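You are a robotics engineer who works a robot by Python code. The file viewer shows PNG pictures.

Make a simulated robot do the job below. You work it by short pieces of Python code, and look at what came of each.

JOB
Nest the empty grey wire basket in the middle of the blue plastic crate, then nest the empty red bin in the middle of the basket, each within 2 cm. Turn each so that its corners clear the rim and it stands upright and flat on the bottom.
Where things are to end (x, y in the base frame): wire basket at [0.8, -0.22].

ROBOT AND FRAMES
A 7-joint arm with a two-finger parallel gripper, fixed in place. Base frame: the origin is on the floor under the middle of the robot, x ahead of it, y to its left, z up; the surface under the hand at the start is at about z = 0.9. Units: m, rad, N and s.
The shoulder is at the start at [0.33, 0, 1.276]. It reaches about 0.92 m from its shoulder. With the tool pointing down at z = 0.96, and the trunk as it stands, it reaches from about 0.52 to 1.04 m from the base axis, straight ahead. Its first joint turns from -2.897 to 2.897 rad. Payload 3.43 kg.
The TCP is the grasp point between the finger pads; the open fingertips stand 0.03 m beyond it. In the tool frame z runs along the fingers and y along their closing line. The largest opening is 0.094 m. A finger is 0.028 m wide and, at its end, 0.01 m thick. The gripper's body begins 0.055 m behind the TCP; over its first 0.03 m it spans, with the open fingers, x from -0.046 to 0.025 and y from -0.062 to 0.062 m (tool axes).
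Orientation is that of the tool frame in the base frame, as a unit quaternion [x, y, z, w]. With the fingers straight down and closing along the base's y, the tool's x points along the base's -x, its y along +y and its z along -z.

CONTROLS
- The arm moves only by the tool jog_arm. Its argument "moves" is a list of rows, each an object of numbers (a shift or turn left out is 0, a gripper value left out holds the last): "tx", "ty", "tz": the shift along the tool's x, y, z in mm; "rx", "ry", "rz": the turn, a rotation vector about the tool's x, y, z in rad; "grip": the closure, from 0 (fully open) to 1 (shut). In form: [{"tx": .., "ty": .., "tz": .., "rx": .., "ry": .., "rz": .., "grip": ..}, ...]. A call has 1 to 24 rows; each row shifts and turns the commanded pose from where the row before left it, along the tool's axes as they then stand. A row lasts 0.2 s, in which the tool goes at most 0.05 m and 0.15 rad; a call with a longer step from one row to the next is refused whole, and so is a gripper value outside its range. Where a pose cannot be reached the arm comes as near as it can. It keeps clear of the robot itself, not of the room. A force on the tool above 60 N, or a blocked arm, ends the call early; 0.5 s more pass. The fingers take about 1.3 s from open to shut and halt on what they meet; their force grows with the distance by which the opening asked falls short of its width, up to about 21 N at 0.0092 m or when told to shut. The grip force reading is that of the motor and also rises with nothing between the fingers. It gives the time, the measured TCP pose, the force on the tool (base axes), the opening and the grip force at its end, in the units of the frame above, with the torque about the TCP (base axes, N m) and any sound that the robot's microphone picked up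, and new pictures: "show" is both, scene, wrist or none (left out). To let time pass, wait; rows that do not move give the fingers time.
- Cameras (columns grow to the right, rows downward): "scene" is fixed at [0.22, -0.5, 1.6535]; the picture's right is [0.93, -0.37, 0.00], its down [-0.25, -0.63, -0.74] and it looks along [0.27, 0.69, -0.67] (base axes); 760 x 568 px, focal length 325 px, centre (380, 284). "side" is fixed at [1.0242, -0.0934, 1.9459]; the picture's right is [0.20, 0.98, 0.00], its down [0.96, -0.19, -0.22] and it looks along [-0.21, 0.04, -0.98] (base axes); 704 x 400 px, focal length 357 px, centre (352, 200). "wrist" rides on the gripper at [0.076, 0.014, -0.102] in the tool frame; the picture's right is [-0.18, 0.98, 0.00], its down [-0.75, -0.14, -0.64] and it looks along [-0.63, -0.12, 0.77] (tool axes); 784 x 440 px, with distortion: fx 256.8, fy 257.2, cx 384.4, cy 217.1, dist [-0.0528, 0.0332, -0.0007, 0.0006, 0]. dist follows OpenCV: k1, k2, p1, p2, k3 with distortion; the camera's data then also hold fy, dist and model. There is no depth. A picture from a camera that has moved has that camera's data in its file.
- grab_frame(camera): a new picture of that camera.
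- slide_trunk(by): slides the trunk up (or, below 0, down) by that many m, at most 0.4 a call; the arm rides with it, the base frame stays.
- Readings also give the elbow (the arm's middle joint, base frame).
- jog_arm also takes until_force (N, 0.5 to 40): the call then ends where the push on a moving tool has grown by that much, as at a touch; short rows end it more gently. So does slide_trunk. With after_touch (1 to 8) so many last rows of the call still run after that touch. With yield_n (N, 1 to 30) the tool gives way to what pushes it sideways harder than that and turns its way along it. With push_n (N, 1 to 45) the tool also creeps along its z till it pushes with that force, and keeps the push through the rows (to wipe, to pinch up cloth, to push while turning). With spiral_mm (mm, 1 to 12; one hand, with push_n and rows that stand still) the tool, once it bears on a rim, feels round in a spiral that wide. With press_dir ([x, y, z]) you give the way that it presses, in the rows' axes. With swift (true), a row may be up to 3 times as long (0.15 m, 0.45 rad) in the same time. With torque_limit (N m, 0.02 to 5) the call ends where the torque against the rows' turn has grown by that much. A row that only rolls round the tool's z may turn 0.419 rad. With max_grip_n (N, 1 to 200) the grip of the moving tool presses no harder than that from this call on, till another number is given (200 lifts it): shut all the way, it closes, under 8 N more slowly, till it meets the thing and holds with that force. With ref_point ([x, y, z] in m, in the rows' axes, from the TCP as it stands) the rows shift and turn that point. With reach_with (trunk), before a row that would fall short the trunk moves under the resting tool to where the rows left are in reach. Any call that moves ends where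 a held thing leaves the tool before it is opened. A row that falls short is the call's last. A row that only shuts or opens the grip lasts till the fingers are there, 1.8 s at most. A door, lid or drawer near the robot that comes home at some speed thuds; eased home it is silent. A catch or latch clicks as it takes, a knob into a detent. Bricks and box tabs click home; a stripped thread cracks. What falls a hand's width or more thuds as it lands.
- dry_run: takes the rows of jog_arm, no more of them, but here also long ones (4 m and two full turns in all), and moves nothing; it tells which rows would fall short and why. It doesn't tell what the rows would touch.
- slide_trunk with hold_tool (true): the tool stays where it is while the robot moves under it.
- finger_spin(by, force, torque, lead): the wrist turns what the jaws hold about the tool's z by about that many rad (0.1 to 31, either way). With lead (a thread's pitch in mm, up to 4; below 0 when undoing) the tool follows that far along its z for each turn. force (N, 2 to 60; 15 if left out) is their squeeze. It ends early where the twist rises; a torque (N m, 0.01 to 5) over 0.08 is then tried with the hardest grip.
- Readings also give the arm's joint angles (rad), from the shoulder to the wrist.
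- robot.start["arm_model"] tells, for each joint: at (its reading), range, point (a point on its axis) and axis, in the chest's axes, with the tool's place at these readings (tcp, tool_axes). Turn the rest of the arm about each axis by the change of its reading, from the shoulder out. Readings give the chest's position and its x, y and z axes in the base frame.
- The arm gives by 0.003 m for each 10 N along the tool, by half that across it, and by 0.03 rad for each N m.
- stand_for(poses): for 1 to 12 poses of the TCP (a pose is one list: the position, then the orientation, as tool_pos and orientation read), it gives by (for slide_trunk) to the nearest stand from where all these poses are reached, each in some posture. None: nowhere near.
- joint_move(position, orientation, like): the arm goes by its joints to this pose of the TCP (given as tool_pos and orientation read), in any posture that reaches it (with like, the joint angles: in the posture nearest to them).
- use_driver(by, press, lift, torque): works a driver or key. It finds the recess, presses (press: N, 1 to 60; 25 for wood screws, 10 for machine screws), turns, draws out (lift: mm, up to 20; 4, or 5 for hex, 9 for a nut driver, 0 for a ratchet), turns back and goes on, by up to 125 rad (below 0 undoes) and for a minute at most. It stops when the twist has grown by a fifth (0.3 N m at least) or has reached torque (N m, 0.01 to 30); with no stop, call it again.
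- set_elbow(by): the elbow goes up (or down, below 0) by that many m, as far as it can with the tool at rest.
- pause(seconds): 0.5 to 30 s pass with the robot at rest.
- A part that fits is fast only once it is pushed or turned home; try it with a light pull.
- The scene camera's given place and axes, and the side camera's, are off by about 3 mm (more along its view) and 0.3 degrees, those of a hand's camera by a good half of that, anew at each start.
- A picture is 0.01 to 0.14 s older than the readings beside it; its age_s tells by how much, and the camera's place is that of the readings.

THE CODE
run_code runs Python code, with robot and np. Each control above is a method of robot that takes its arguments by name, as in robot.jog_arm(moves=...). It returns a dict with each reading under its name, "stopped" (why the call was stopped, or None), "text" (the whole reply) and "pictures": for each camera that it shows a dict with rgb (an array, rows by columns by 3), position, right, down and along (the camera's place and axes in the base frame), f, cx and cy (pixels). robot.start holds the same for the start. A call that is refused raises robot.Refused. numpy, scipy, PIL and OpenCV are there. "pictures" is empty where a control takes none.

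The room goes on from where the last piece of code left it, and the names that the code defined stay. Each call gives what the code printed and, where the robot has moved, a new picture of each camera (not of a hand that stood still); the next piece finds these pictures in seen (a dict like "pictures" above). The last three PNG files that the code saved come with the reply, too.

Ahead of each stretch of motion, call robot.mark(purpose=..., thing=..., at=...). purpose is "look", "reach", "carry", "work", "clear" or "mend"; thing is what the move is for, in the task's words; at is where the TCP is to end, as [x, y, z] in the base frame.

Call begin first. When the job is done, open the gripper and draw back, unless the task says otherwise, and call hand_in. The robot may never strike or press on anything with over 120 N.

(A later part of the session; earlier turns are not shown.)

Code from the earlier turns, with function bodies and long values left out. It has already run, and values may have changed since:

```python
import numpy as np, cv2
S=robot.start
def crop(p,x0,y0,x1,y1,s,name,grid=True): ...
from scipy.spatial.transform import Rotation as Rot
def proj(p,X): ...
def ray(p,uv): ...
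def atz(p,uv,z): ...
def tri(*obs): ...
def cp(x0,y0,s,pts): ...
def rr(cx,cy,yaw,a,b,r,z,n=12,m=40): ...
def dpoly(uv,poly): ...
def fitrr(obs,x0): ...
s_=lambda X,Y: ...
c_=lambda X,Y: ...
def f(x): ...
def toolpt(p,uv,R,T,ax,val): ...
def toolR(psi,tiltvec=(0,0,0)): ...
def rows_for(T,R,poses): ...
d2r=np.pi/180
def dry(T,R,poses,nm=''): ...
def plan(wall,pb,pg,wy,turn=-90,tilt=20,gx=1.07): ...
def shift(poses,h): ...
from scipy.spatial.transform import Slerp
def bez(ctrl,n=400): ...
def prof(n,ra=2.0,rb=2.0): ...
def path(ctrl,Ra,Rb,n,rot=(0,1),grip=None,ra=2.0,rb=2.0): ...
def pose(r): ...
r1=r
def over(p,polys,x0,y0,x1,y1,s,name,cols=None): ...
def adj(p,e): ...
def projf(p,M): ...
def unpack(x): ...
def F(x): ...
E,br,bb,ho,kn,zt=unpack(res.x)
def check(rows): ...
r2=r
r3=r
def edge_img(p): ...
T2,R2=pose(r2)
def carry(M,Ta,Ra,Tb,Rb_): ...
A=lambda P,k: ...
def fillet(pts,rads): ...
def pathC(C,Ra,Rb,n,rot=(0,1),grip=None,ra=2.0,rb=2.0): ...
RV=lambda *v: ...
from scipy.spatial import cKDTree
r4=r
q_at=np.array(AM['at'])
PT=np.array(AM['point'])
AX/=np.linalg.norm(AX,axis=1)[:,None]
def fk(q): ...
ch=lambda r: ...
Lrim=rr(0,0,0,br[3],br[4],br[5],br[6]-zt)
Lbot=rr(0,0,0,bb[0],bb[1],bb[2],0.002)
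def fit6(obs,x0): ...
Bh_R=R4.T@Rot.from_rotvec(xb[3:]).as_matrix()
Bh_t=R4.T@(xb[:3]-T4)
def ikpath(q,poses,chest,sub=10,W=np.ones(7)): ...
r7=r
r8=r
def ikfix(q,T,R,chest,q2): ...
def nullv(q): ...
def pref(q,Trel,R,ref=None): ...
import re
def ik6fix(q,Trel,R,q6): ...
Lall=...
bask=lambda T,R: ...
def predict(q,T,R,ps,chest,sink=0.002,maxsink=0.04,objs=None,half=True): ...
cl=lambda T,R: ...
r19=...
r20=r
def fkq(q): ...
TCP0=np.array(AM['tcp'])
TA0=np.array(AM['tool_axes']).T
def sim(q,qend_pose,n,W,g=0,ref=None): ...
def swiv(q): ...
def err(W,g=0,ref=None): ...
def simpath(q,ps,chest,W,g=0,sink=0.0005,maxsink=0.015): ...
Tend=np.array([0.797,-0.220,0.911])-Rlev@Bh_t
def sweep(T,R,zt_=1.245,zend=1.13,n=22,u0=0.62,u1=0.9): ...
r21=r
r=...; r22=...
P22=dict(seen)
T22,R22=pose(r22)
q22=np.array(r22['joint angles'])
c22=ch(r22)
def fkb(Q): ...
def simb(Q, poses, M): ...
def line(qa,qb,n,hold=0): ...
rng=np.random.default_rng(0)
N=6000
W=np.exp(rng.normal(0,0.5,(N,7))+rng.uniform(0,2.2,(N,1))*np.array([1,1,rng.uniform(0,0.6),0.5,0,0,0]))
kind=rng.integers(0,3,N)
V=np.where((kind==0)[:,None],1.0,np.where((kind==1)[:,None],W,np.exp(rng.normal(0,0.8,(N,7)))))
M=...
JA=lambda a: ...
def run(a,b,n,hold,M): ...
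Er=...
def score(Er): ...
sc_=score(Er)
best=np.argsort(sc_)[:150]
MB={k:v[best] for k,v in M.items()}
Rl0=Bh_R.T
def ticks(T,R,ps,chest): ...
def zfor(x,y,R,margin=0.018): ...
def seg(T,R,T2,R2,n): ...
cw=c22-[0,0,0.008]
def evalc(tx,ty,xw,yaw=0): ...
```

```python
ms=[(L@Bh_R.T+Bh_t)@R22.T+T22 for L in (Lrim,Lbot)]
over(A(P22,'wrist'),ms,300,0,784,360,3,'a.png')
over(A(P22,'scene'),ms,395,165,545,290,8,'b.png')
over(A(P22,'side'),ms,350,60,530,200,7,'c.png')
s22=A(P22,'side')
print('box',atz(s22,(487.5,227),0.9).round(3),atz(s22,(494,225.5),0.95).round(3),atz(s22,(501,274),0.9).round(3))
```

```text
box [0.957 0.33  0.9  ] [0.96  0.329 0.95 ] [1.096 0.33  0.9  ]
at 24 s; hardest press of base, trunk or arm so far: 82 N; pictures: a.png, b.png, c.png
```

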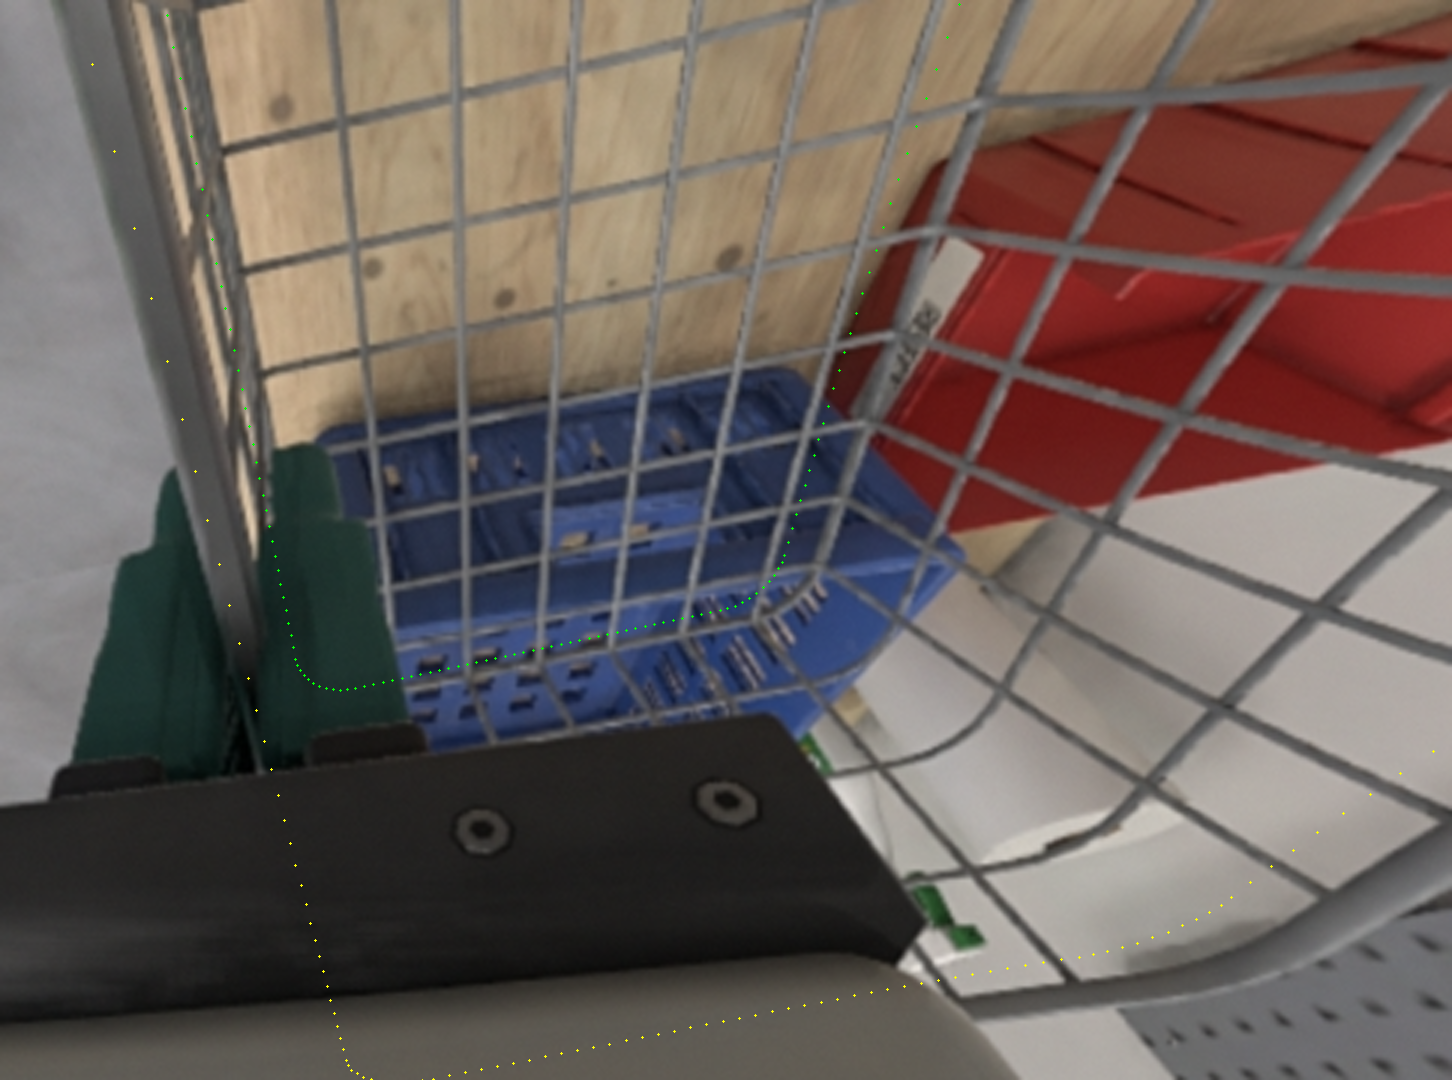

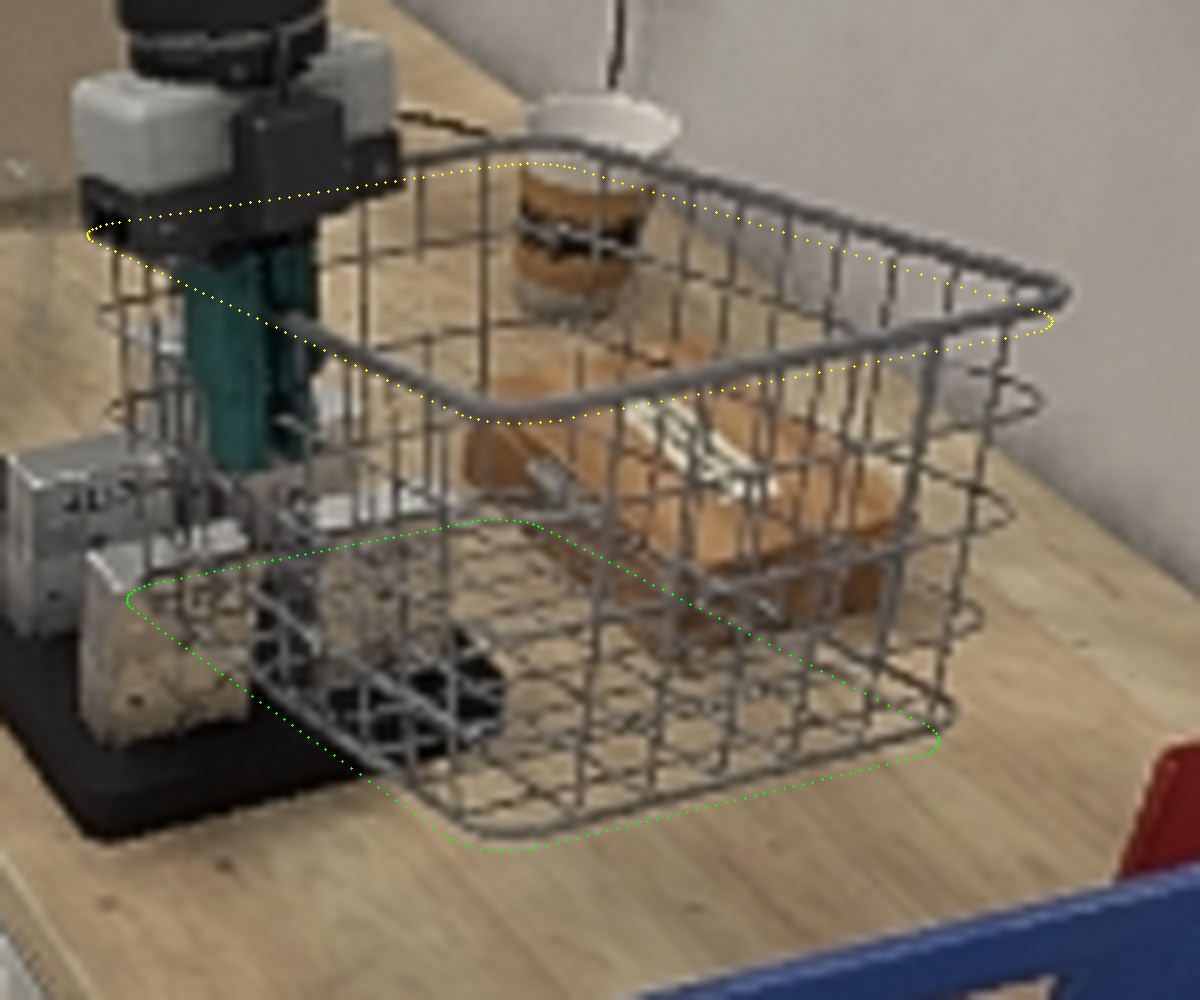

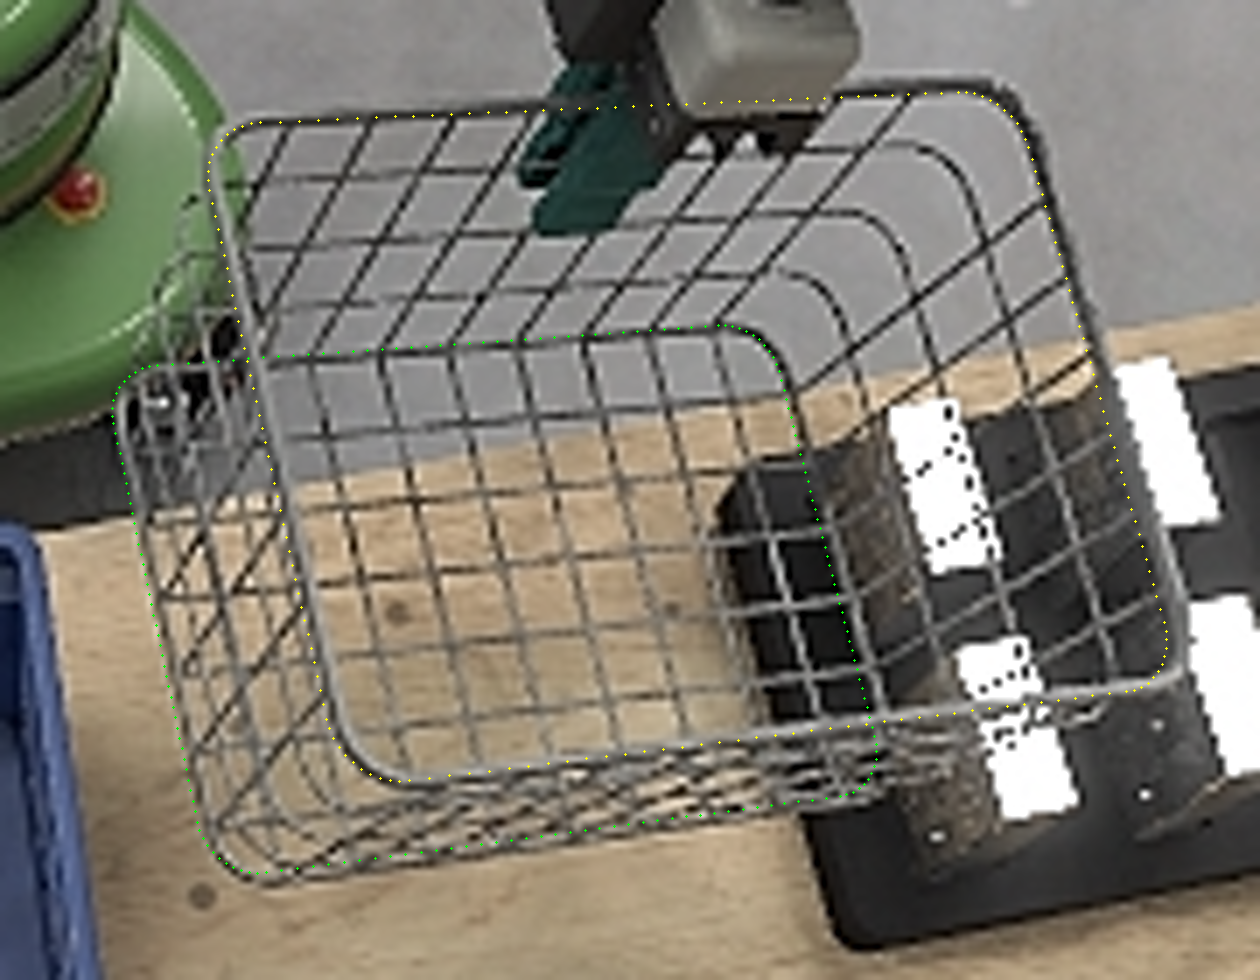

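```python
Bh_R=R2.T@RV(0,0.004,0)@RV(0,0,br[2]); Bh_t=R2.T@(np.array([br[0]+0.001,br[1],zt])-T2)
bask=lambda T,R: (Lall@Bh_R.T+Bh_t)@R.T+T
Ri=RV(0,0,-0.012)@Bh_R.T; Ti=np.array([0.83,0.145,zt])-Ri@Bh_t; print(Ti)
Tpre=Ti+[0,0,0.016]
C=bez([T22,(0.645,0.172,1.14),(0.72,0.148,1.125),(Ti[0],Ti[1],1.09),Tpre])
ps=pathC(C,R22,Ri,11,rot=(0.12,0.75),ra=2,rb=3); rows=rows_for(T22,R22,ps); check(rows)
def report(q,T,R,ps,chest,objs=None):
    Q=simb(np.tile(q,(150,1)),ticks(T,R,ps,chest),MB)[1::2]
    for p,a in zip(ps,Q): print(p[0].round(3),'q1 %.2f..%.2f q2 med %.3f max %.3f q4 %.2f q6 %.2f q7 %.2f'%(a[:,0].min(),a[:,0].max(),np.median(a[:,1]),a[:,1].max(),np.median(a[:,3]),np.median(a[:,5]),np.median(a[:,6])),objs(p[0],p[1]) if objs else '')
    return np.median(Q[-1],0)
tray=cKDTree(np.array([[x,y,z] for x in np.arange(0.63,0.86,0.004) for y in np.arange(0.295,0.4,0.004) for z in (0.905,0.915,0.925)]))
cl2=lambda T,R: cl(T,R)+' tray %.3f'%tray.query(bask(T,R))[0].min()
qn=report(q22,T22,R22,ps+[(Ti,Ri)],cw,cl2)
print(robot.dry_run(moves=rows)['text'])
```

```text
[0.7255489  0.14565921 1.02248316]
11 rows; max step 24.3 max turn 0.045
[0.629 0.179 1.202] q1 -1.68..-1.68 q2 med 1.342 max 1.347 q4 2.08 q6 -1.66 q7 1.16 crate 0.057 parts 0.065 low 1.052 tray 0.128
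[0.636 0.176 1.186] q1 -1.67..-1.67 q2 med 1.328 max 1.334 q4 2.06 q6 -1.63 q7 1.17 crate 0.042 parts 0.060 low 1.035 tray 0.111
[0.65  0.171 1.166] q1 -1.63..-1.62 q2 med 1.323 max 1.338 q4 2.05 q6 -1.61 q7 1.15 crate 0.026 parts 0.055 low 1.021 tray 0.097
[0.666 0.166 1.149] q1 -1.57..-1.57 q2 med 1.320 max 1.341 q4 2.03 q6 -1.59 q7 1.12 crate 0.026 parts 0.052 low 1.009 tray 0.085
[0.683 0.16  1.133] q1 -1.51..-1.51 q2 med 1.319 max 1.345 q4 2.00 q6 -1.58 q7 1.09 crate 0.026 parts 0.051 low 0.998 tray 0.075
[0.7   0.154 1.117] q1 -1.45..-1.44 q2 med 1.317 max 1.349 q4 1.97 q6 -1.56 q7 1.06 crate 0.024 parts 0.050 low 0.987 tray 0.065
[0.714 0.15  1.097] q1 -1.40..-1.39 q2 med 1.310 max 1.350 q4 1.93 q6 -1.55 q7 1.03 crate 0.022 parts 0.050 low 0.974 tray 0.052
[0.723 0.147 1.075] q1 -1.37..-1.36 q2 med 1.296 max 1.340 q4 1.90 q6 -1.51 q7 1.03 crate 0.019 parts 0.050 low 0.953 tray 0.032
[0.725 0.146 1.055] q1 -1.37..-1.35 q2 med 1.280 max 1.326 q4 1.87 q6 -1.47 q7 1.03 crate 0.016 parts 0.049 low 0.933 tray 0.016
[0.726 0.146 1.043] q1 -1.37..-1.34 q2 med 1.272 max 1.319 q4 1.86 q6 -1.45 q7 1.04 crate 0.015 parts 0.049 low 0.921 tray 0.012
[0.726 0.146 1.038] q1 -1.37..-1.34 q2 med 1.271 max 1.319 q4 1.85 q6 -1.44 q7 1.04 crate 0.015 parts 0.048 low 0.917 tray 0.013
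[0.726 0.146 1.022] q1 -1.37..-1.34 q2 med 1.258 max 1.308 q4 1.83 q6 -1.41 q7 1.04 crate 0.017 parts 0.047 low 0.901 tray 0.011
every row is in reach
at 24 s; hardest press of base, trunk or arm so far: 82 N; pictures: scene, wrist, side
```

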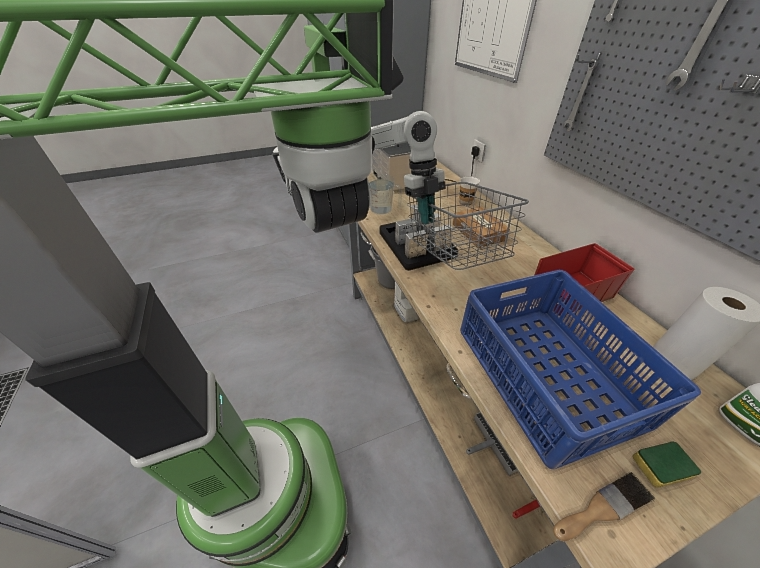

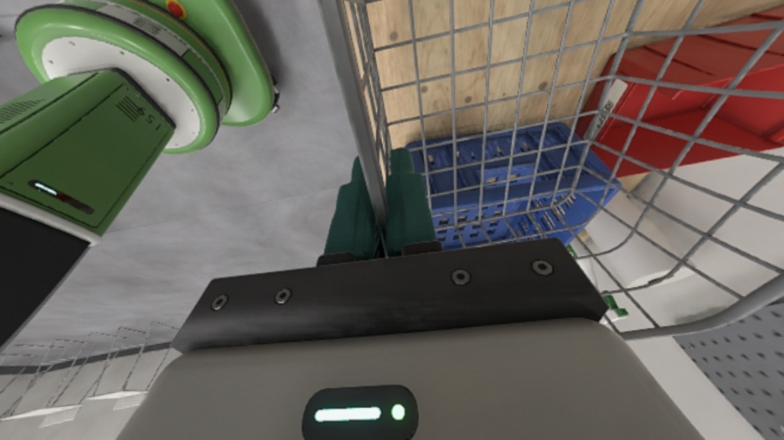

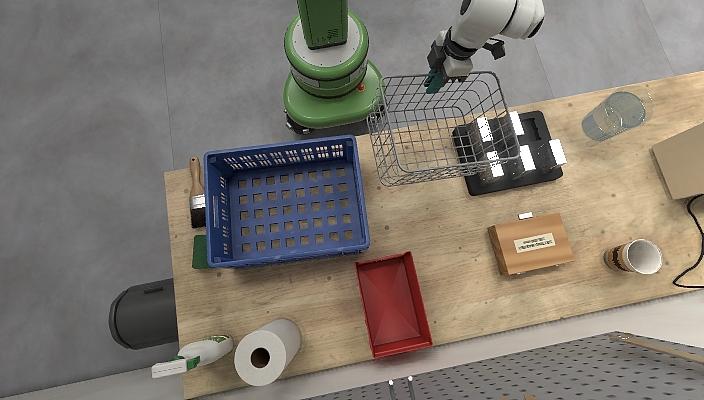

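```python
robot.mark(purpose="mend",thing="wire basket: set down to grip its far wall",at=Ti.tolist())
r=robot.jog_arm(moves=rows); print(r['text']); r23=r
T23,R23=pose(r23); print(Tpre,Rot.from_matrix(R23@Ri.T).as_rotvec().round(3))
```

```text
t: 26.8
tool_pos: [0.724, 0.1457, 1.0401]
orientation: [0.708, 0.705, 0.032, 0.028]
ft_force: [0.3, -0.3, -5.4]
moment: [0.01, 0.59, 0.02]
finger_gap: 0.0085
grip_force: 20.6
joint angles: [-1.37, 1.213, 1.689, 1.862, -1.148, -1.494, 1.061]
elbow: [0.4356, 0.3325, 1.2618]
joints allow a turn about the tool's z of: [1.92, -4.363]
trunk travel left (down, up): [-0.597, 0.013]
chest position: [0.3304, 0.0007, 1.3966]
chest axes: [[1.0, 0.0, -0.0003], [0.0, 1.0, -0.0001], [0.0003, 0.0001, 1.0]]
hardest press of base, trunk or arm so far: 82 N
stops so far: 17
[0.7255489  0.14565921 1.03848316] [-0.002 -0.002 -0.001]
at 27 s; hardest press of base, trunk or arm so far: 82 N; pictures: scene, wrist, side
```

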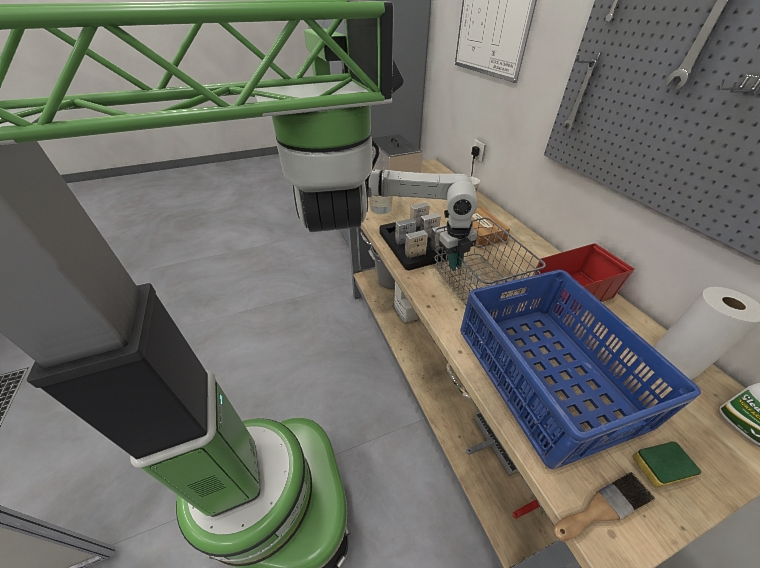

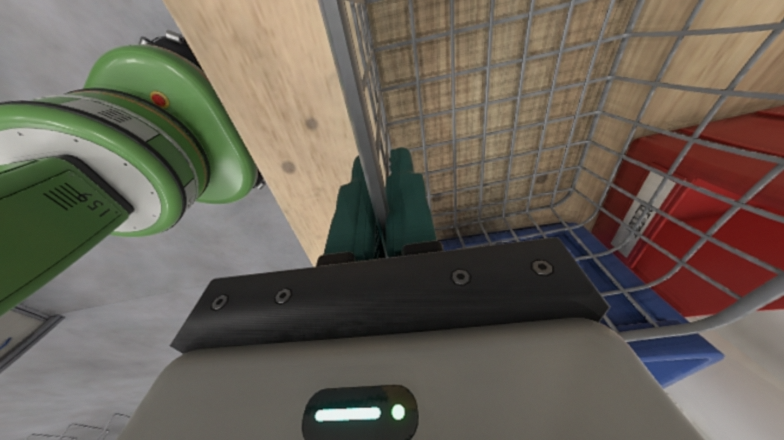

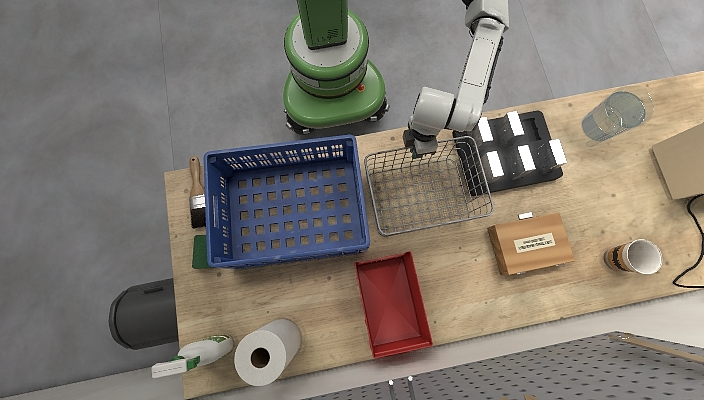

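```python
Td=np.array([T23[0],T23[1],1.0232]); Rd=RV(0,0.012,0)@R23
ps=path([T23,Td],R23,Rd,5,rot=(0.6,1),ra=1,rb=3.5); rows=rows_for(T23,R23,ps); check(rows)
r=robot.jog_arm(moves=rows); print(r['text']); r24=r
if r['stopped'] is None and r['ft_force'][2]>-3.5:
    robot.mark(purpose="mend",thing="wire basket: let go of the near wall",at=list(r['tool_pos']))
    r=robot.jog_arm(moves=[{'grip':0.62}]); print(r['text']); r25=r
```

```text
5 rows; max step 6.1 max turn 0.006
t: 28.2
tool_pos: [0.7251, 0.1464, 1.024]
orientation: [0.708, 0.705, 0.032, 0.028]
ft_force: [-1.6, -1.0, -1.3]
moment: [0.14, 0.16, -0.06]
finger_gap: 0.0084
grip_force: 21.6
joint angles: [-1.372, 1.192, 1.71, 1.84, -1.124, -1.475, 1.07]
elbow: [0.432, 0.328, 1.2544]
joints allow a turn about the tool's z of: [1.92, -4.538]
trunk travel left (down, up): [-0.592, 0.018]
chest position: [0.3303, 0.0006, 1.3967]
chest axes: [[1.0, -0.0001, -0.0002], [0.0001, 1.0, -0.0001], [0.0002, 0.0001, 1.0]]
hardest press of base, trunk or arm so far: 82 N
stops so far: 17
t: 29.4
tool_pos: [0.7255, 0.1465, 1.0235]
orientation: [0.708, 0.705, 0.029, 0.022]
ft_force: [0.5, -0.2, -0.3]
mean force: [-0.65, 0.12, -0.37]
moment: [-0.03, -0.02, -0.02]
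finger_gap: 0.0353
grip_force: 0.1
joint angles: [-1.365, 1.194, 1.71, 1.833, -1.126, -1.48, 1.07]
elbow: [0.4364, 0.3252, 1.2561]
joints allow a turn about the tool's z of: [1.92, -4.538]
trunk travel left (down, up): [-0.592, 0.018]
chest position: [0.3303, 0.0007, 1.3967]
chest axes: [[1.0, 0.0, -0.0002], [0.0, 1.0, -0.0001], [0.0002, 0.0001, 1.0]]
hardest press of base, trunk or arm so far: 82 N
stops so far: 17
at 29 s; hardest press of base, trunk or arm so far: 82 N; pictures: scene, wrist, side
```

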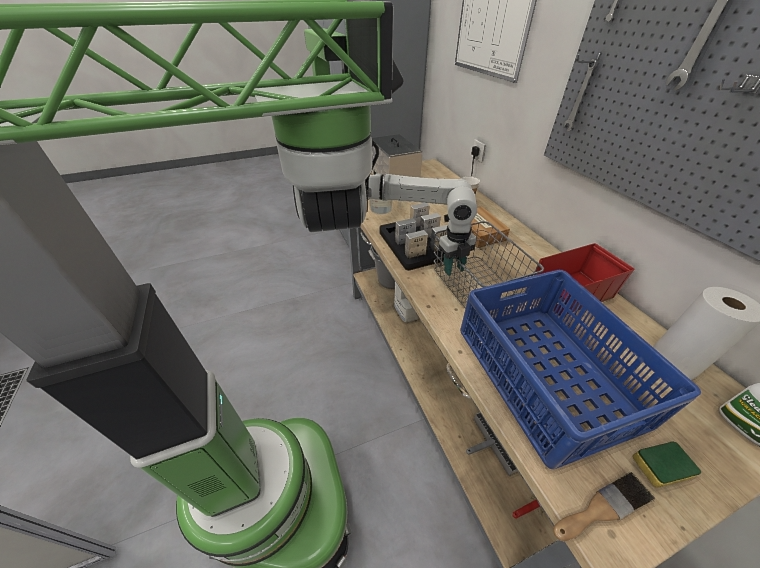

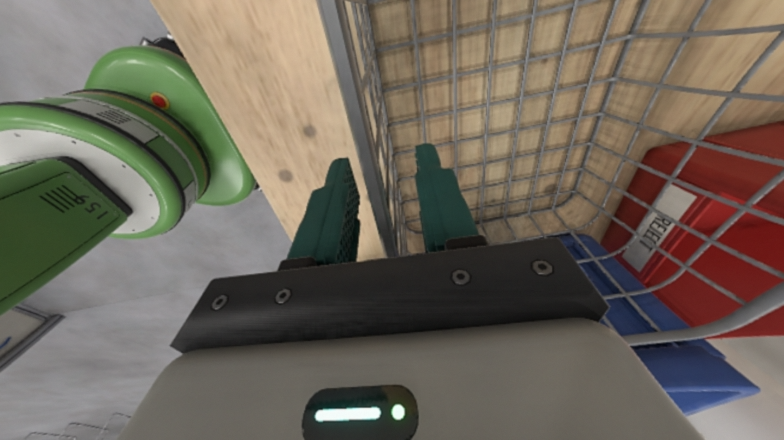

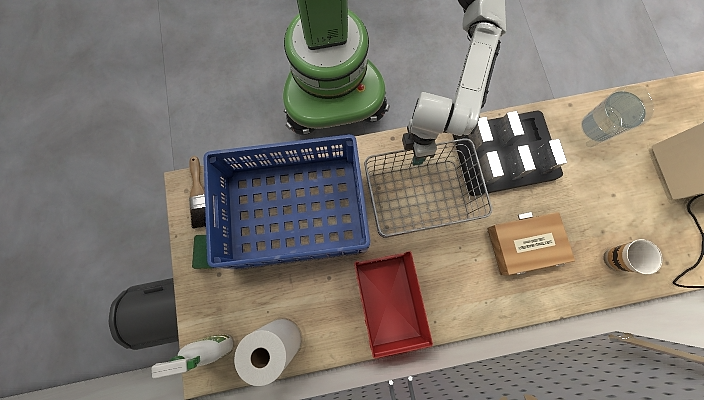

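```python
P25=dict(seen); T25,R25=pose(r25); q25=JA(r25); c25=ch(r25)
e7=run(r22,r23,17,7,M); sc2=sc_+(e7/0.012)**2; best=np.argsort(sc2)[:150]; MB={k:v[best] for k,v in M.items()}; print(sc2[best[[0,50,149]]],np.percentile(e7[best],[0,50,100]))
Bi=[0.8295,0.1455,-0.01]
ms=[L@RV(0,0,Bi[2]).T+[Bi[0],Bi[1],zt] for L in (Lrim,Lbot)]
over(A(P25,'side'),ms,355,125,505,245,8,'a.png'); over(A(P25,'wrist'),ms,300,0,784,360,2,'b.png')
Rf=RV(0,0,Bi[2])@toolR(90*d2r,(0,0.075,0)); Gf=np.array([Bi[0],Bi[1],1.024])+RV(0,0,Bi[2])@[br[3]-0.0018,0,0]; Pf=Gf-0.072*Rf[:,2]; print(Gf,Pf)
C=fillet([T25,T25-0.082*R25[:,2],Gf-0.082*Rf[:,2],Gf],[(0.03,0.05),(0.05,0.03)])
hop=pathC(C,R25,Rf,15,rot=(0.25,0.75),ra=2,rb=3)
qn=report(q25,T25,R25,hop,c25)
Rf2=RV(0,0,-0.073-Bi[2])@Rf; Tf=np.array([0.792,-0.22,1.034])+RV(0,0,-0.073)@[br[3]-0.0018,0,0]
C=fillet([Gf,Gf+[0,0.003,0.205],Tf+[0,0,0.195],Tf+[0,0,0.02]],[(0.05,0.07),(0.07,0.06)])
car=pathC(C,Rf,Rf2,24,rot=(0.3,0.7),ra=3,rb=4)
print('carry');report(qn,Gf,Rf,car,c25)
print(robot.dry_run(moves=rows_for(T25,R25,hop+car[::3]))['text'])
```

```text
[ 3.63414566 12.25153039 16.18480667] [-0.02739782  0.01930068  0.04309447]
[0.93333668 0.1444616  1.024     ] [0.93873135 0.14440765 1.09579759]
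[0.725 0.146 1.031] q1 -1.37..-1.36 q2 med 1.202 max 1.235 q4 1.84 q6 -1.49 q7 1.07 
[0.723 0.146 1.052] q1 -1.37..-1.36 q2 med 1.224 max 1.263 q4 1.87 q6 -1.53 q7 1.05 
[0.722 0.146 1.08 ] q1 -1.37..-1.36 q2 med 1.253 max 1.296 q4 1.90 q6 -1.57 q7 1.04 
[0.738 0.146 1.101] q1 -1.32..-1.32 q2 med 1.278 max 1.320 q4 1.87 q6 -1.60 q7 1.04 
[0.766 0.145 1.105] q1 -1.24..-1.24 q2 med 1.290 max 1.331 q4 1.76 q6 -1.61 q7 1.08 
[0.794 0.145 1.105] q1 -1.17..-1.16 q2 med 1.301 max 1.344 q4 1.64 q6 -1.61 q7 1.12 
[0.822 0.145 1.106] q1 -1.09..-1.08 q2 med 1.312 max 1.359 q4 1.51 q6 -1.62 q7 1.17 
[0.851 0.145 1.106] q1 -1.00..-1.00 q2 med 1.326 max 1.372 q4 1.37 q6 -1.62 q7 1.23 
[0.879 0.145 1.106] q1 -0.92..-0.91 q2 med 1.339 max 1.385 q4 1.22 q6 -1.62 q7 1.29 
[0.907 0.145 1.105] q1 -0.82..-0.82 q2 med 1.353 max 1.395 q4 1.04 q6 -1.62 q7 1.37 
[0.932 0.144 1.093] q1 -0.73..-0.73 q2 med 1.355 max 1.391 q4 0.87 q6 -1.60 q7 1.45 
[0.937 0.144 1.066] q1 -0.70..-0.70 q2 med 1.324 max 1.356 q4 0.80 q6 -1.55 q7 1.48 
[0.935 0.144 1.043] q1 -0.70..-0.69 q2 med 1.295 max 1.324 q4 0.78 q6 -1.51 q7 1.49 
[0.934 0.144 1.029] q1 -0.69..-0.69 q2 med 1.278 max 1.304 q4 0.76 q6 -1.49 q7 1.50 
[0.933 0.144 1.024] q1 -0.69..-0.69 q2 med 1.271 max 1.298 q4 0.75 q6 -1.48 q7 1.51 
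carry
[0.933 0.145 1.03 ] q1 -0.69..-0.69 q2 med 1.278 max 1.280 q4 0.77 q6 -1.49 q7 1.50 
[0.933 0.145 1.047] q1 -0.70..-0.70 q2 med 1.298 max 1.303 q4 0.80 q6 -1.52 q7 1.49 
[0.933 0.145 1.076] q1 -0.72..-0.72 q2 med 1.332 max 1.341 q4 0.84 q6 -1.57 q7 1.47 
[0.933 0.146 1.111] q1 -0.73..-0.73 q2 med 1.374 max 1.387 q4 0.87 q6 -1.63 q7 1.45 
[0.933 0.146 1.145] q1 -0.74..-0.73 q2 med 1.416 max 1.440 q4 0.90 q6 -1.68 q7 1.44 
[0.933 0.147 1.18 ] q1 -0.74..-0.73 q2 med 1.460 max 1.493 q4 0.91 q6 -1.73 q7 1.43 
[0.932 0.135 1.212] q1 -0.74..-0.72 q2 med 1.498 max 1.542 q4 0.93 q6 -1.78 q7 1.40 
[0.929 0.105 1.227] q1 -0.71..-0.70 q2 med 1.512 max 1.569 q4 0.98 q6 -1.80 q7 1.33 
[0.926 0.071 1.229] q1 -0.68..-0.66 q2 med 1.512 max 1.578 q4 1.03 q6 -1.81 q7 1.25 
[0.922 0.036 1.229] q1 -0.64..-0.63 q2 med 1.510 max 1.581 q4 1.07 q6 -1.81 q7 1.18 
[0.919 0.002 1.229] q1 -0.60..-0.58 q2 med 1.510 max 1.584 q4 1.09 q6 -1.80 q7 1.12 
[ 0.915 -0.033  1.229] q1 -0.55..-0.53 q2 med 1.510 max 1.587 q4 1.10 q6 -1.80 q7 1.06 
[ 0.912 -0.067  1.229] q1 -0.49..-0.47 q2 med 1.511 max 1.591 q4 1.11 q6 -1.80 q7 1.01 
[ 0.908 -0.102  1.229] q1 -0.43..-0.41 q2 med 1.514 max 1.595 q4 1.10 q6 -1.79 q7 0.96 
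[ 0.905 -0.136  1.229] q1 -0.37..-0.35 q2 med 1.517 max 1.600 q4 1.08 q6 -1.79 q7 0.92 
[ 0.901 -0.171  1.228] q1 -0.30..-0.28 q2 med 1.522 max 1.603 q4 1.05 q6 -1.78 q7 0.89 
[ 0.898 -0.203  1.219] q1 -0.23..-0.21 q2 med 1.514 max 1.593 q4 1.01 q6 -1.76 q7 0.86 
[ 0.896 -0.224  1.192] q1 -0.18..-0.17 q2 med 1.483 max 1.550 q4 0.98 q6 -1.71 q7 0.84 
[ 0.896 -0.228  1.158] q1 -0.17..-0.16 q2 med 1.442 max 1.499 q4 0.97 q6 -1.66 q7 0.85 
[ 0.896 -0.228  1.123] q1 -0.16..-0.16 q2 med 1.399 max 1.444 q4 0.95 q6 -1.61 q7 0.86 
[ 0.896 -0.228  1.093] q1 -0.16..-0.15 q2 med 1.362 max 1.409 q4 0.93 q6 -1.57 q7 0.87 
[ 0.896 -0.228  1.071] q1 -0.15..-0.15 q2 med 1.336 max 1.383 q4 0.90 q6 -1.53 q7 0.89 
[ 0.896 -0.228  1.058] q1 -0.14..-0.14 q2 med 1.320 max 1.367 q4 0.89 q6 -1.51 q7 0.90 
[ 0.896 -0.228  1.054] q1 -0.14..-0.14 q2 med 1.314 max 1.361 q4 0.88 q6 -1.51 q7 0.90 
every row is in reach
at 29 s; hardest press of base, trunk or arm so far: 82 N; pictures: scene, wrist, side, a.png, b.png
```

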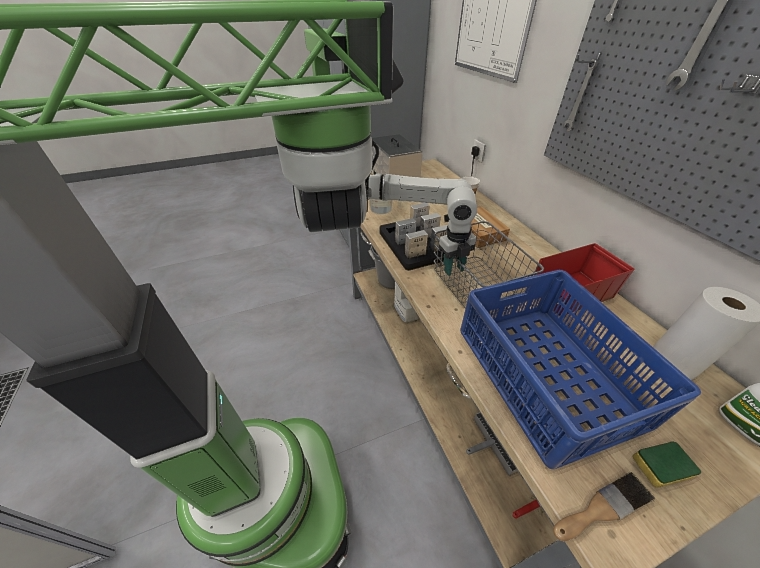

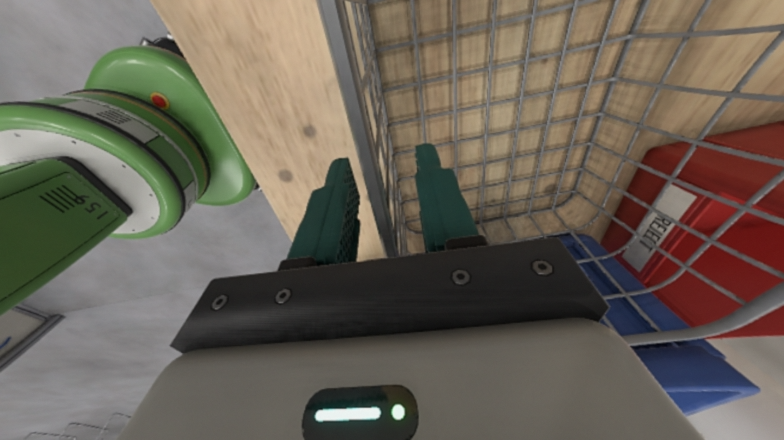

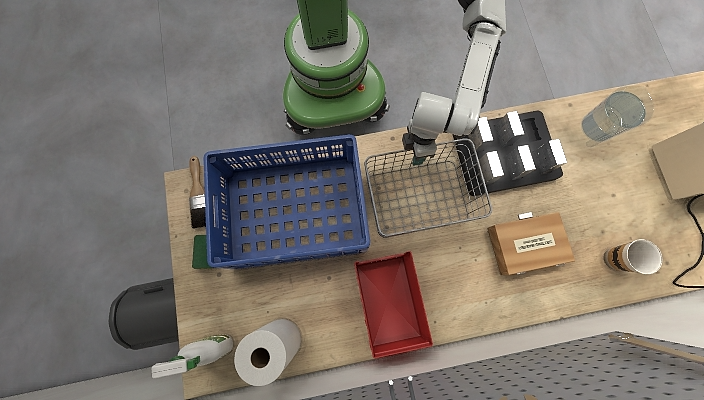

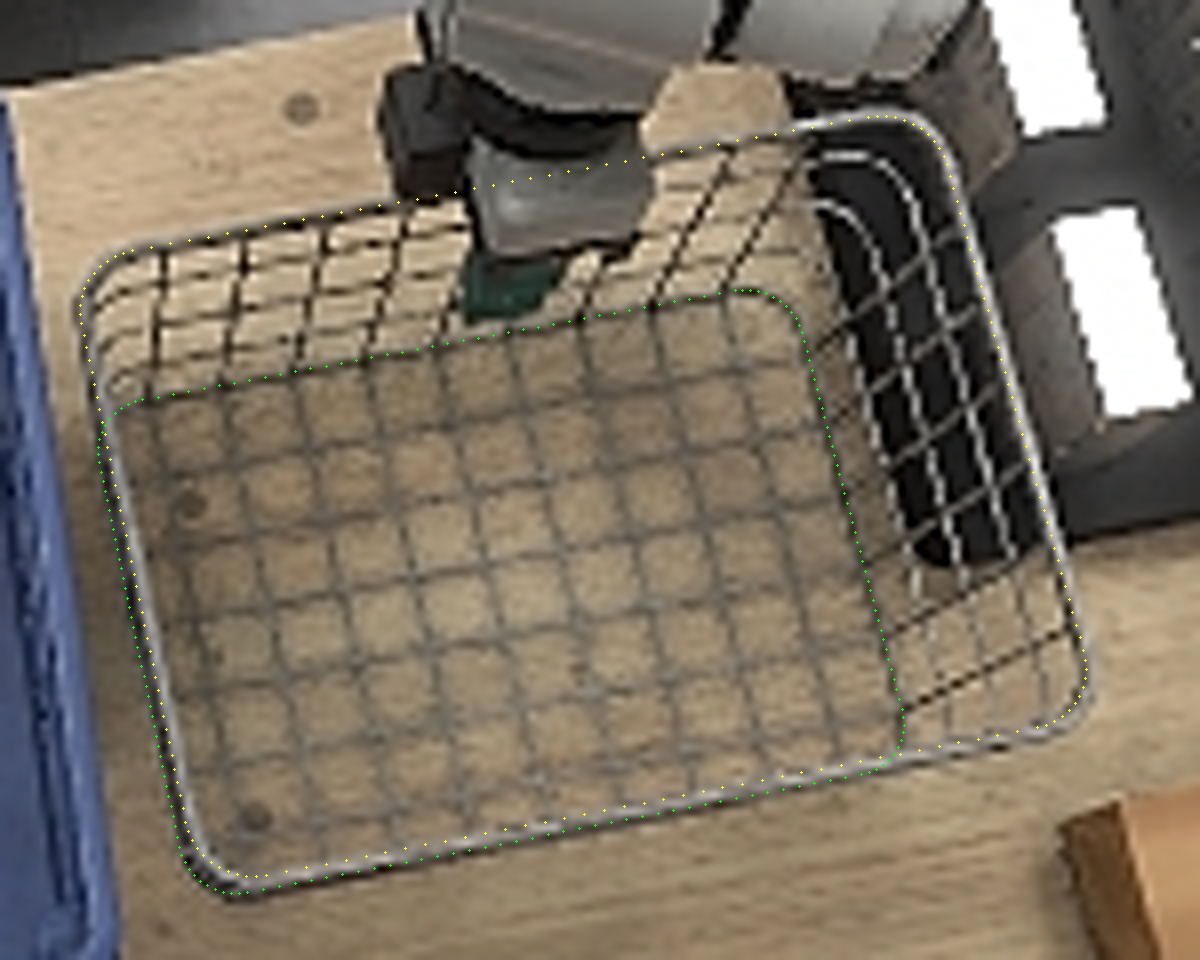

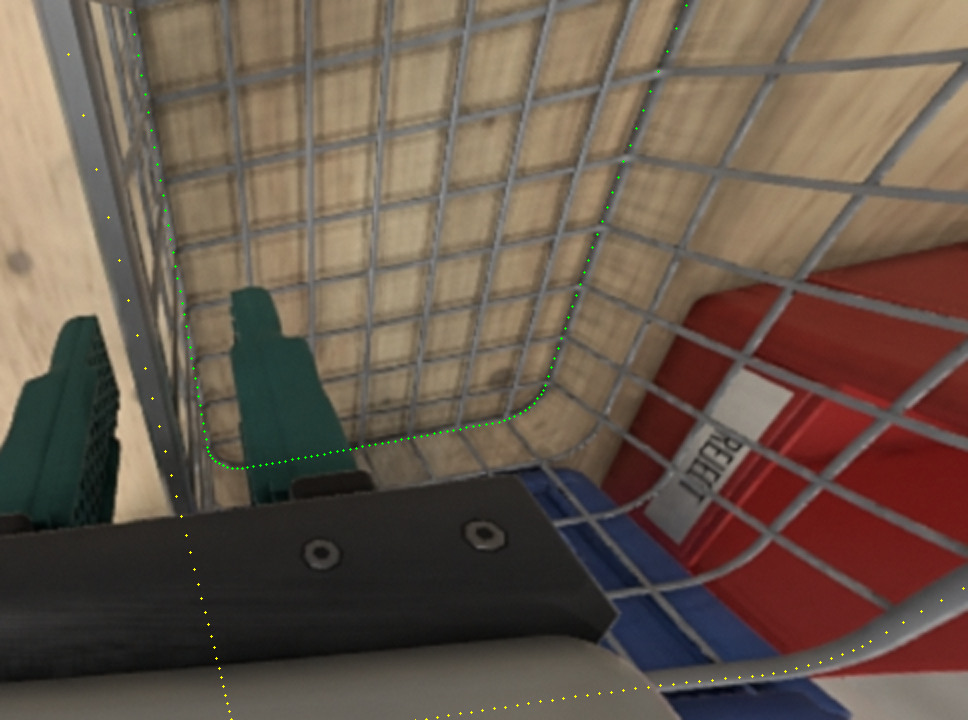

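```python
for x in (0.86,0.88,0.90,0.915,0.93,0.945,0.96,0.975):
    t=robot.dry_run(moves=rows_for(T25,R25,[((x,0.147,1.08),Rf),((x,0.147,1.40),Rf)]))['text']
    m=re.search(r'row (\d): ([^;]*); short by ([\d.]+)',t)
    q=pref(qn,np.array([x,0.147,1.2])-c25,Rf)
    if m:
        z=1.40-float(m.group(3)); q6=ik6fix(q,np.array([x,0.147,z])-c25,Rf,-2.0)
        print(x,'q1 at z 1.2: %.2f'%q[0],m.group(2),'TCP z max %.3f'%z,q6[:4].round(3))
    else: print(x,'q1 at z 1.2: %.2f'%q[0],t)
```

```text
0.86 q1 at z 1.2: -0.95 the arm would meet the robot's body TCP z max 1.271 [-0.897  1.45   1.154  1.277]
0.88 q1 at z 1.2: -0.90 the arm would meet the robot's body TCP z max 1.275 [-0.844  1.463  1.133  1.179]
0.9 q1 at z 1.2: -0.85 the arm would meet the robot's body TCP z max 1.297 [-0.786  1.523  1.129  1.055]
0.915 q1 at z 1.2: -0.80 every row is in reach
0.93 q1 at z 1.2: -0.75 every row is in reach
0.945 q1 at z 1.2: -0.70 every row is in reach
0.96 q1 at z 1.2: -0.64 every row is in reach
0.975 q1 at z 1.2: -0.58 joint 4 at its end (1 is at the shoulder) TCP z max 1.388 [-0.353  1.788  0.517  0.161]
at 29 s; hardest press of base, trunk or arm so far: 82 N; pictures: scene, wrist, side
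```

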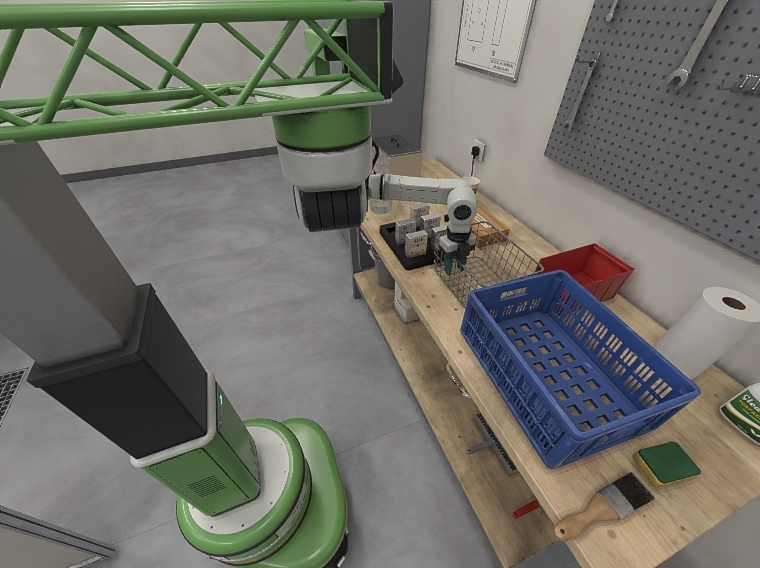

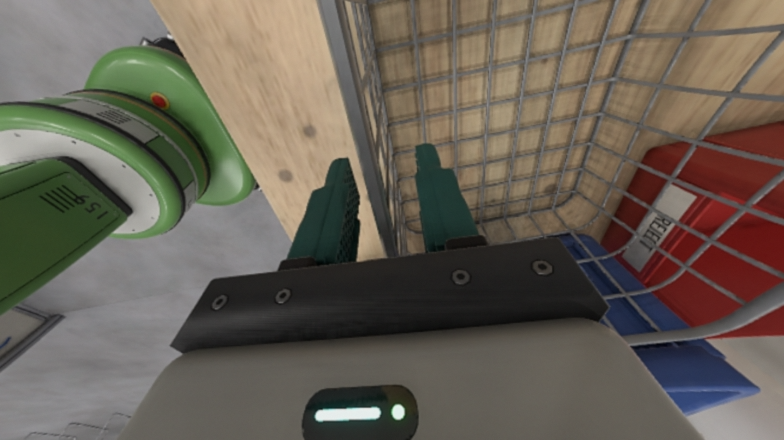

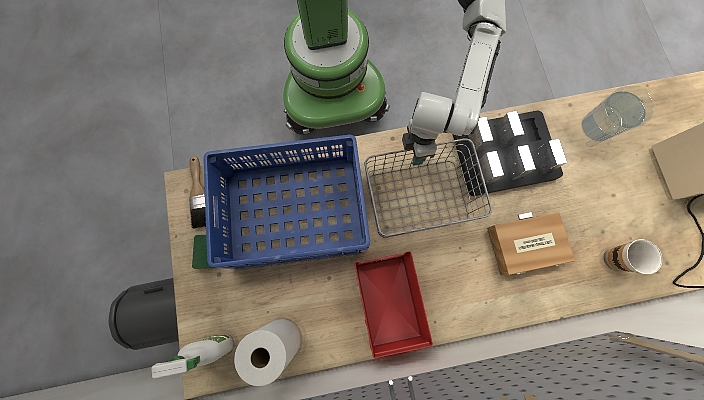

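```python
Gf=Gf+[0.001,0,0]
C=fillet([T25,T25-0.078*R25[:,2],Gf-0.078*Rf[:,2],Gf],[(0.022,0.04),(0.04,0.022)])
hop=pathC(C,R25,Rf,17,rot=(0.25,0.75),ra=2,rb=4,grip=0.58)
rows=rows_for(T25,R25,hop)+[{'grip':1.0}]; check(rows)
robot.mark(purpose="mend",thing="wire basket: grip its far wall",at=Gf.tolist())
r=robot.jog_arm(moves=rows); print(r['text']); r26=r
```

```text
18 rows; max step 25.2 max turn 0.021
t: 33.9
tool_pos: [0.9354, 0.1455, 1.0231]
orientation: [0.709, 0.705, -0.028, -0.028]
ft_force: [2.0, -0.3, -0.5]
moment: [-0.01, 0.15, 0.04]
finger_gap: 0.0083
grip_force: 21.5
joint angles: [-0.672, 1.255, 1.459, 0.721, -1.285, -1.484, 1.524]
elbow: [0.6295, 0.1913, 1.2936]
joints allow a turn about the tool's z of: [1.396, -4.538]
trunk travel left (down, up): [-0.6, 0.01]
chest position: [0.3285, -0.0, 1.4052]
chest axes: [[1.0, 0.0, -0.0003], [0.0, 1.0, -0.0001], [0.0003, 0.0001, 1.0]]
hardest press of base, trunk or arm so far: 82 N
stops so far: 17
at 34 s; hardest press of base, trunk or arm so far: 82 N; pictures: scene, wrist, side
```

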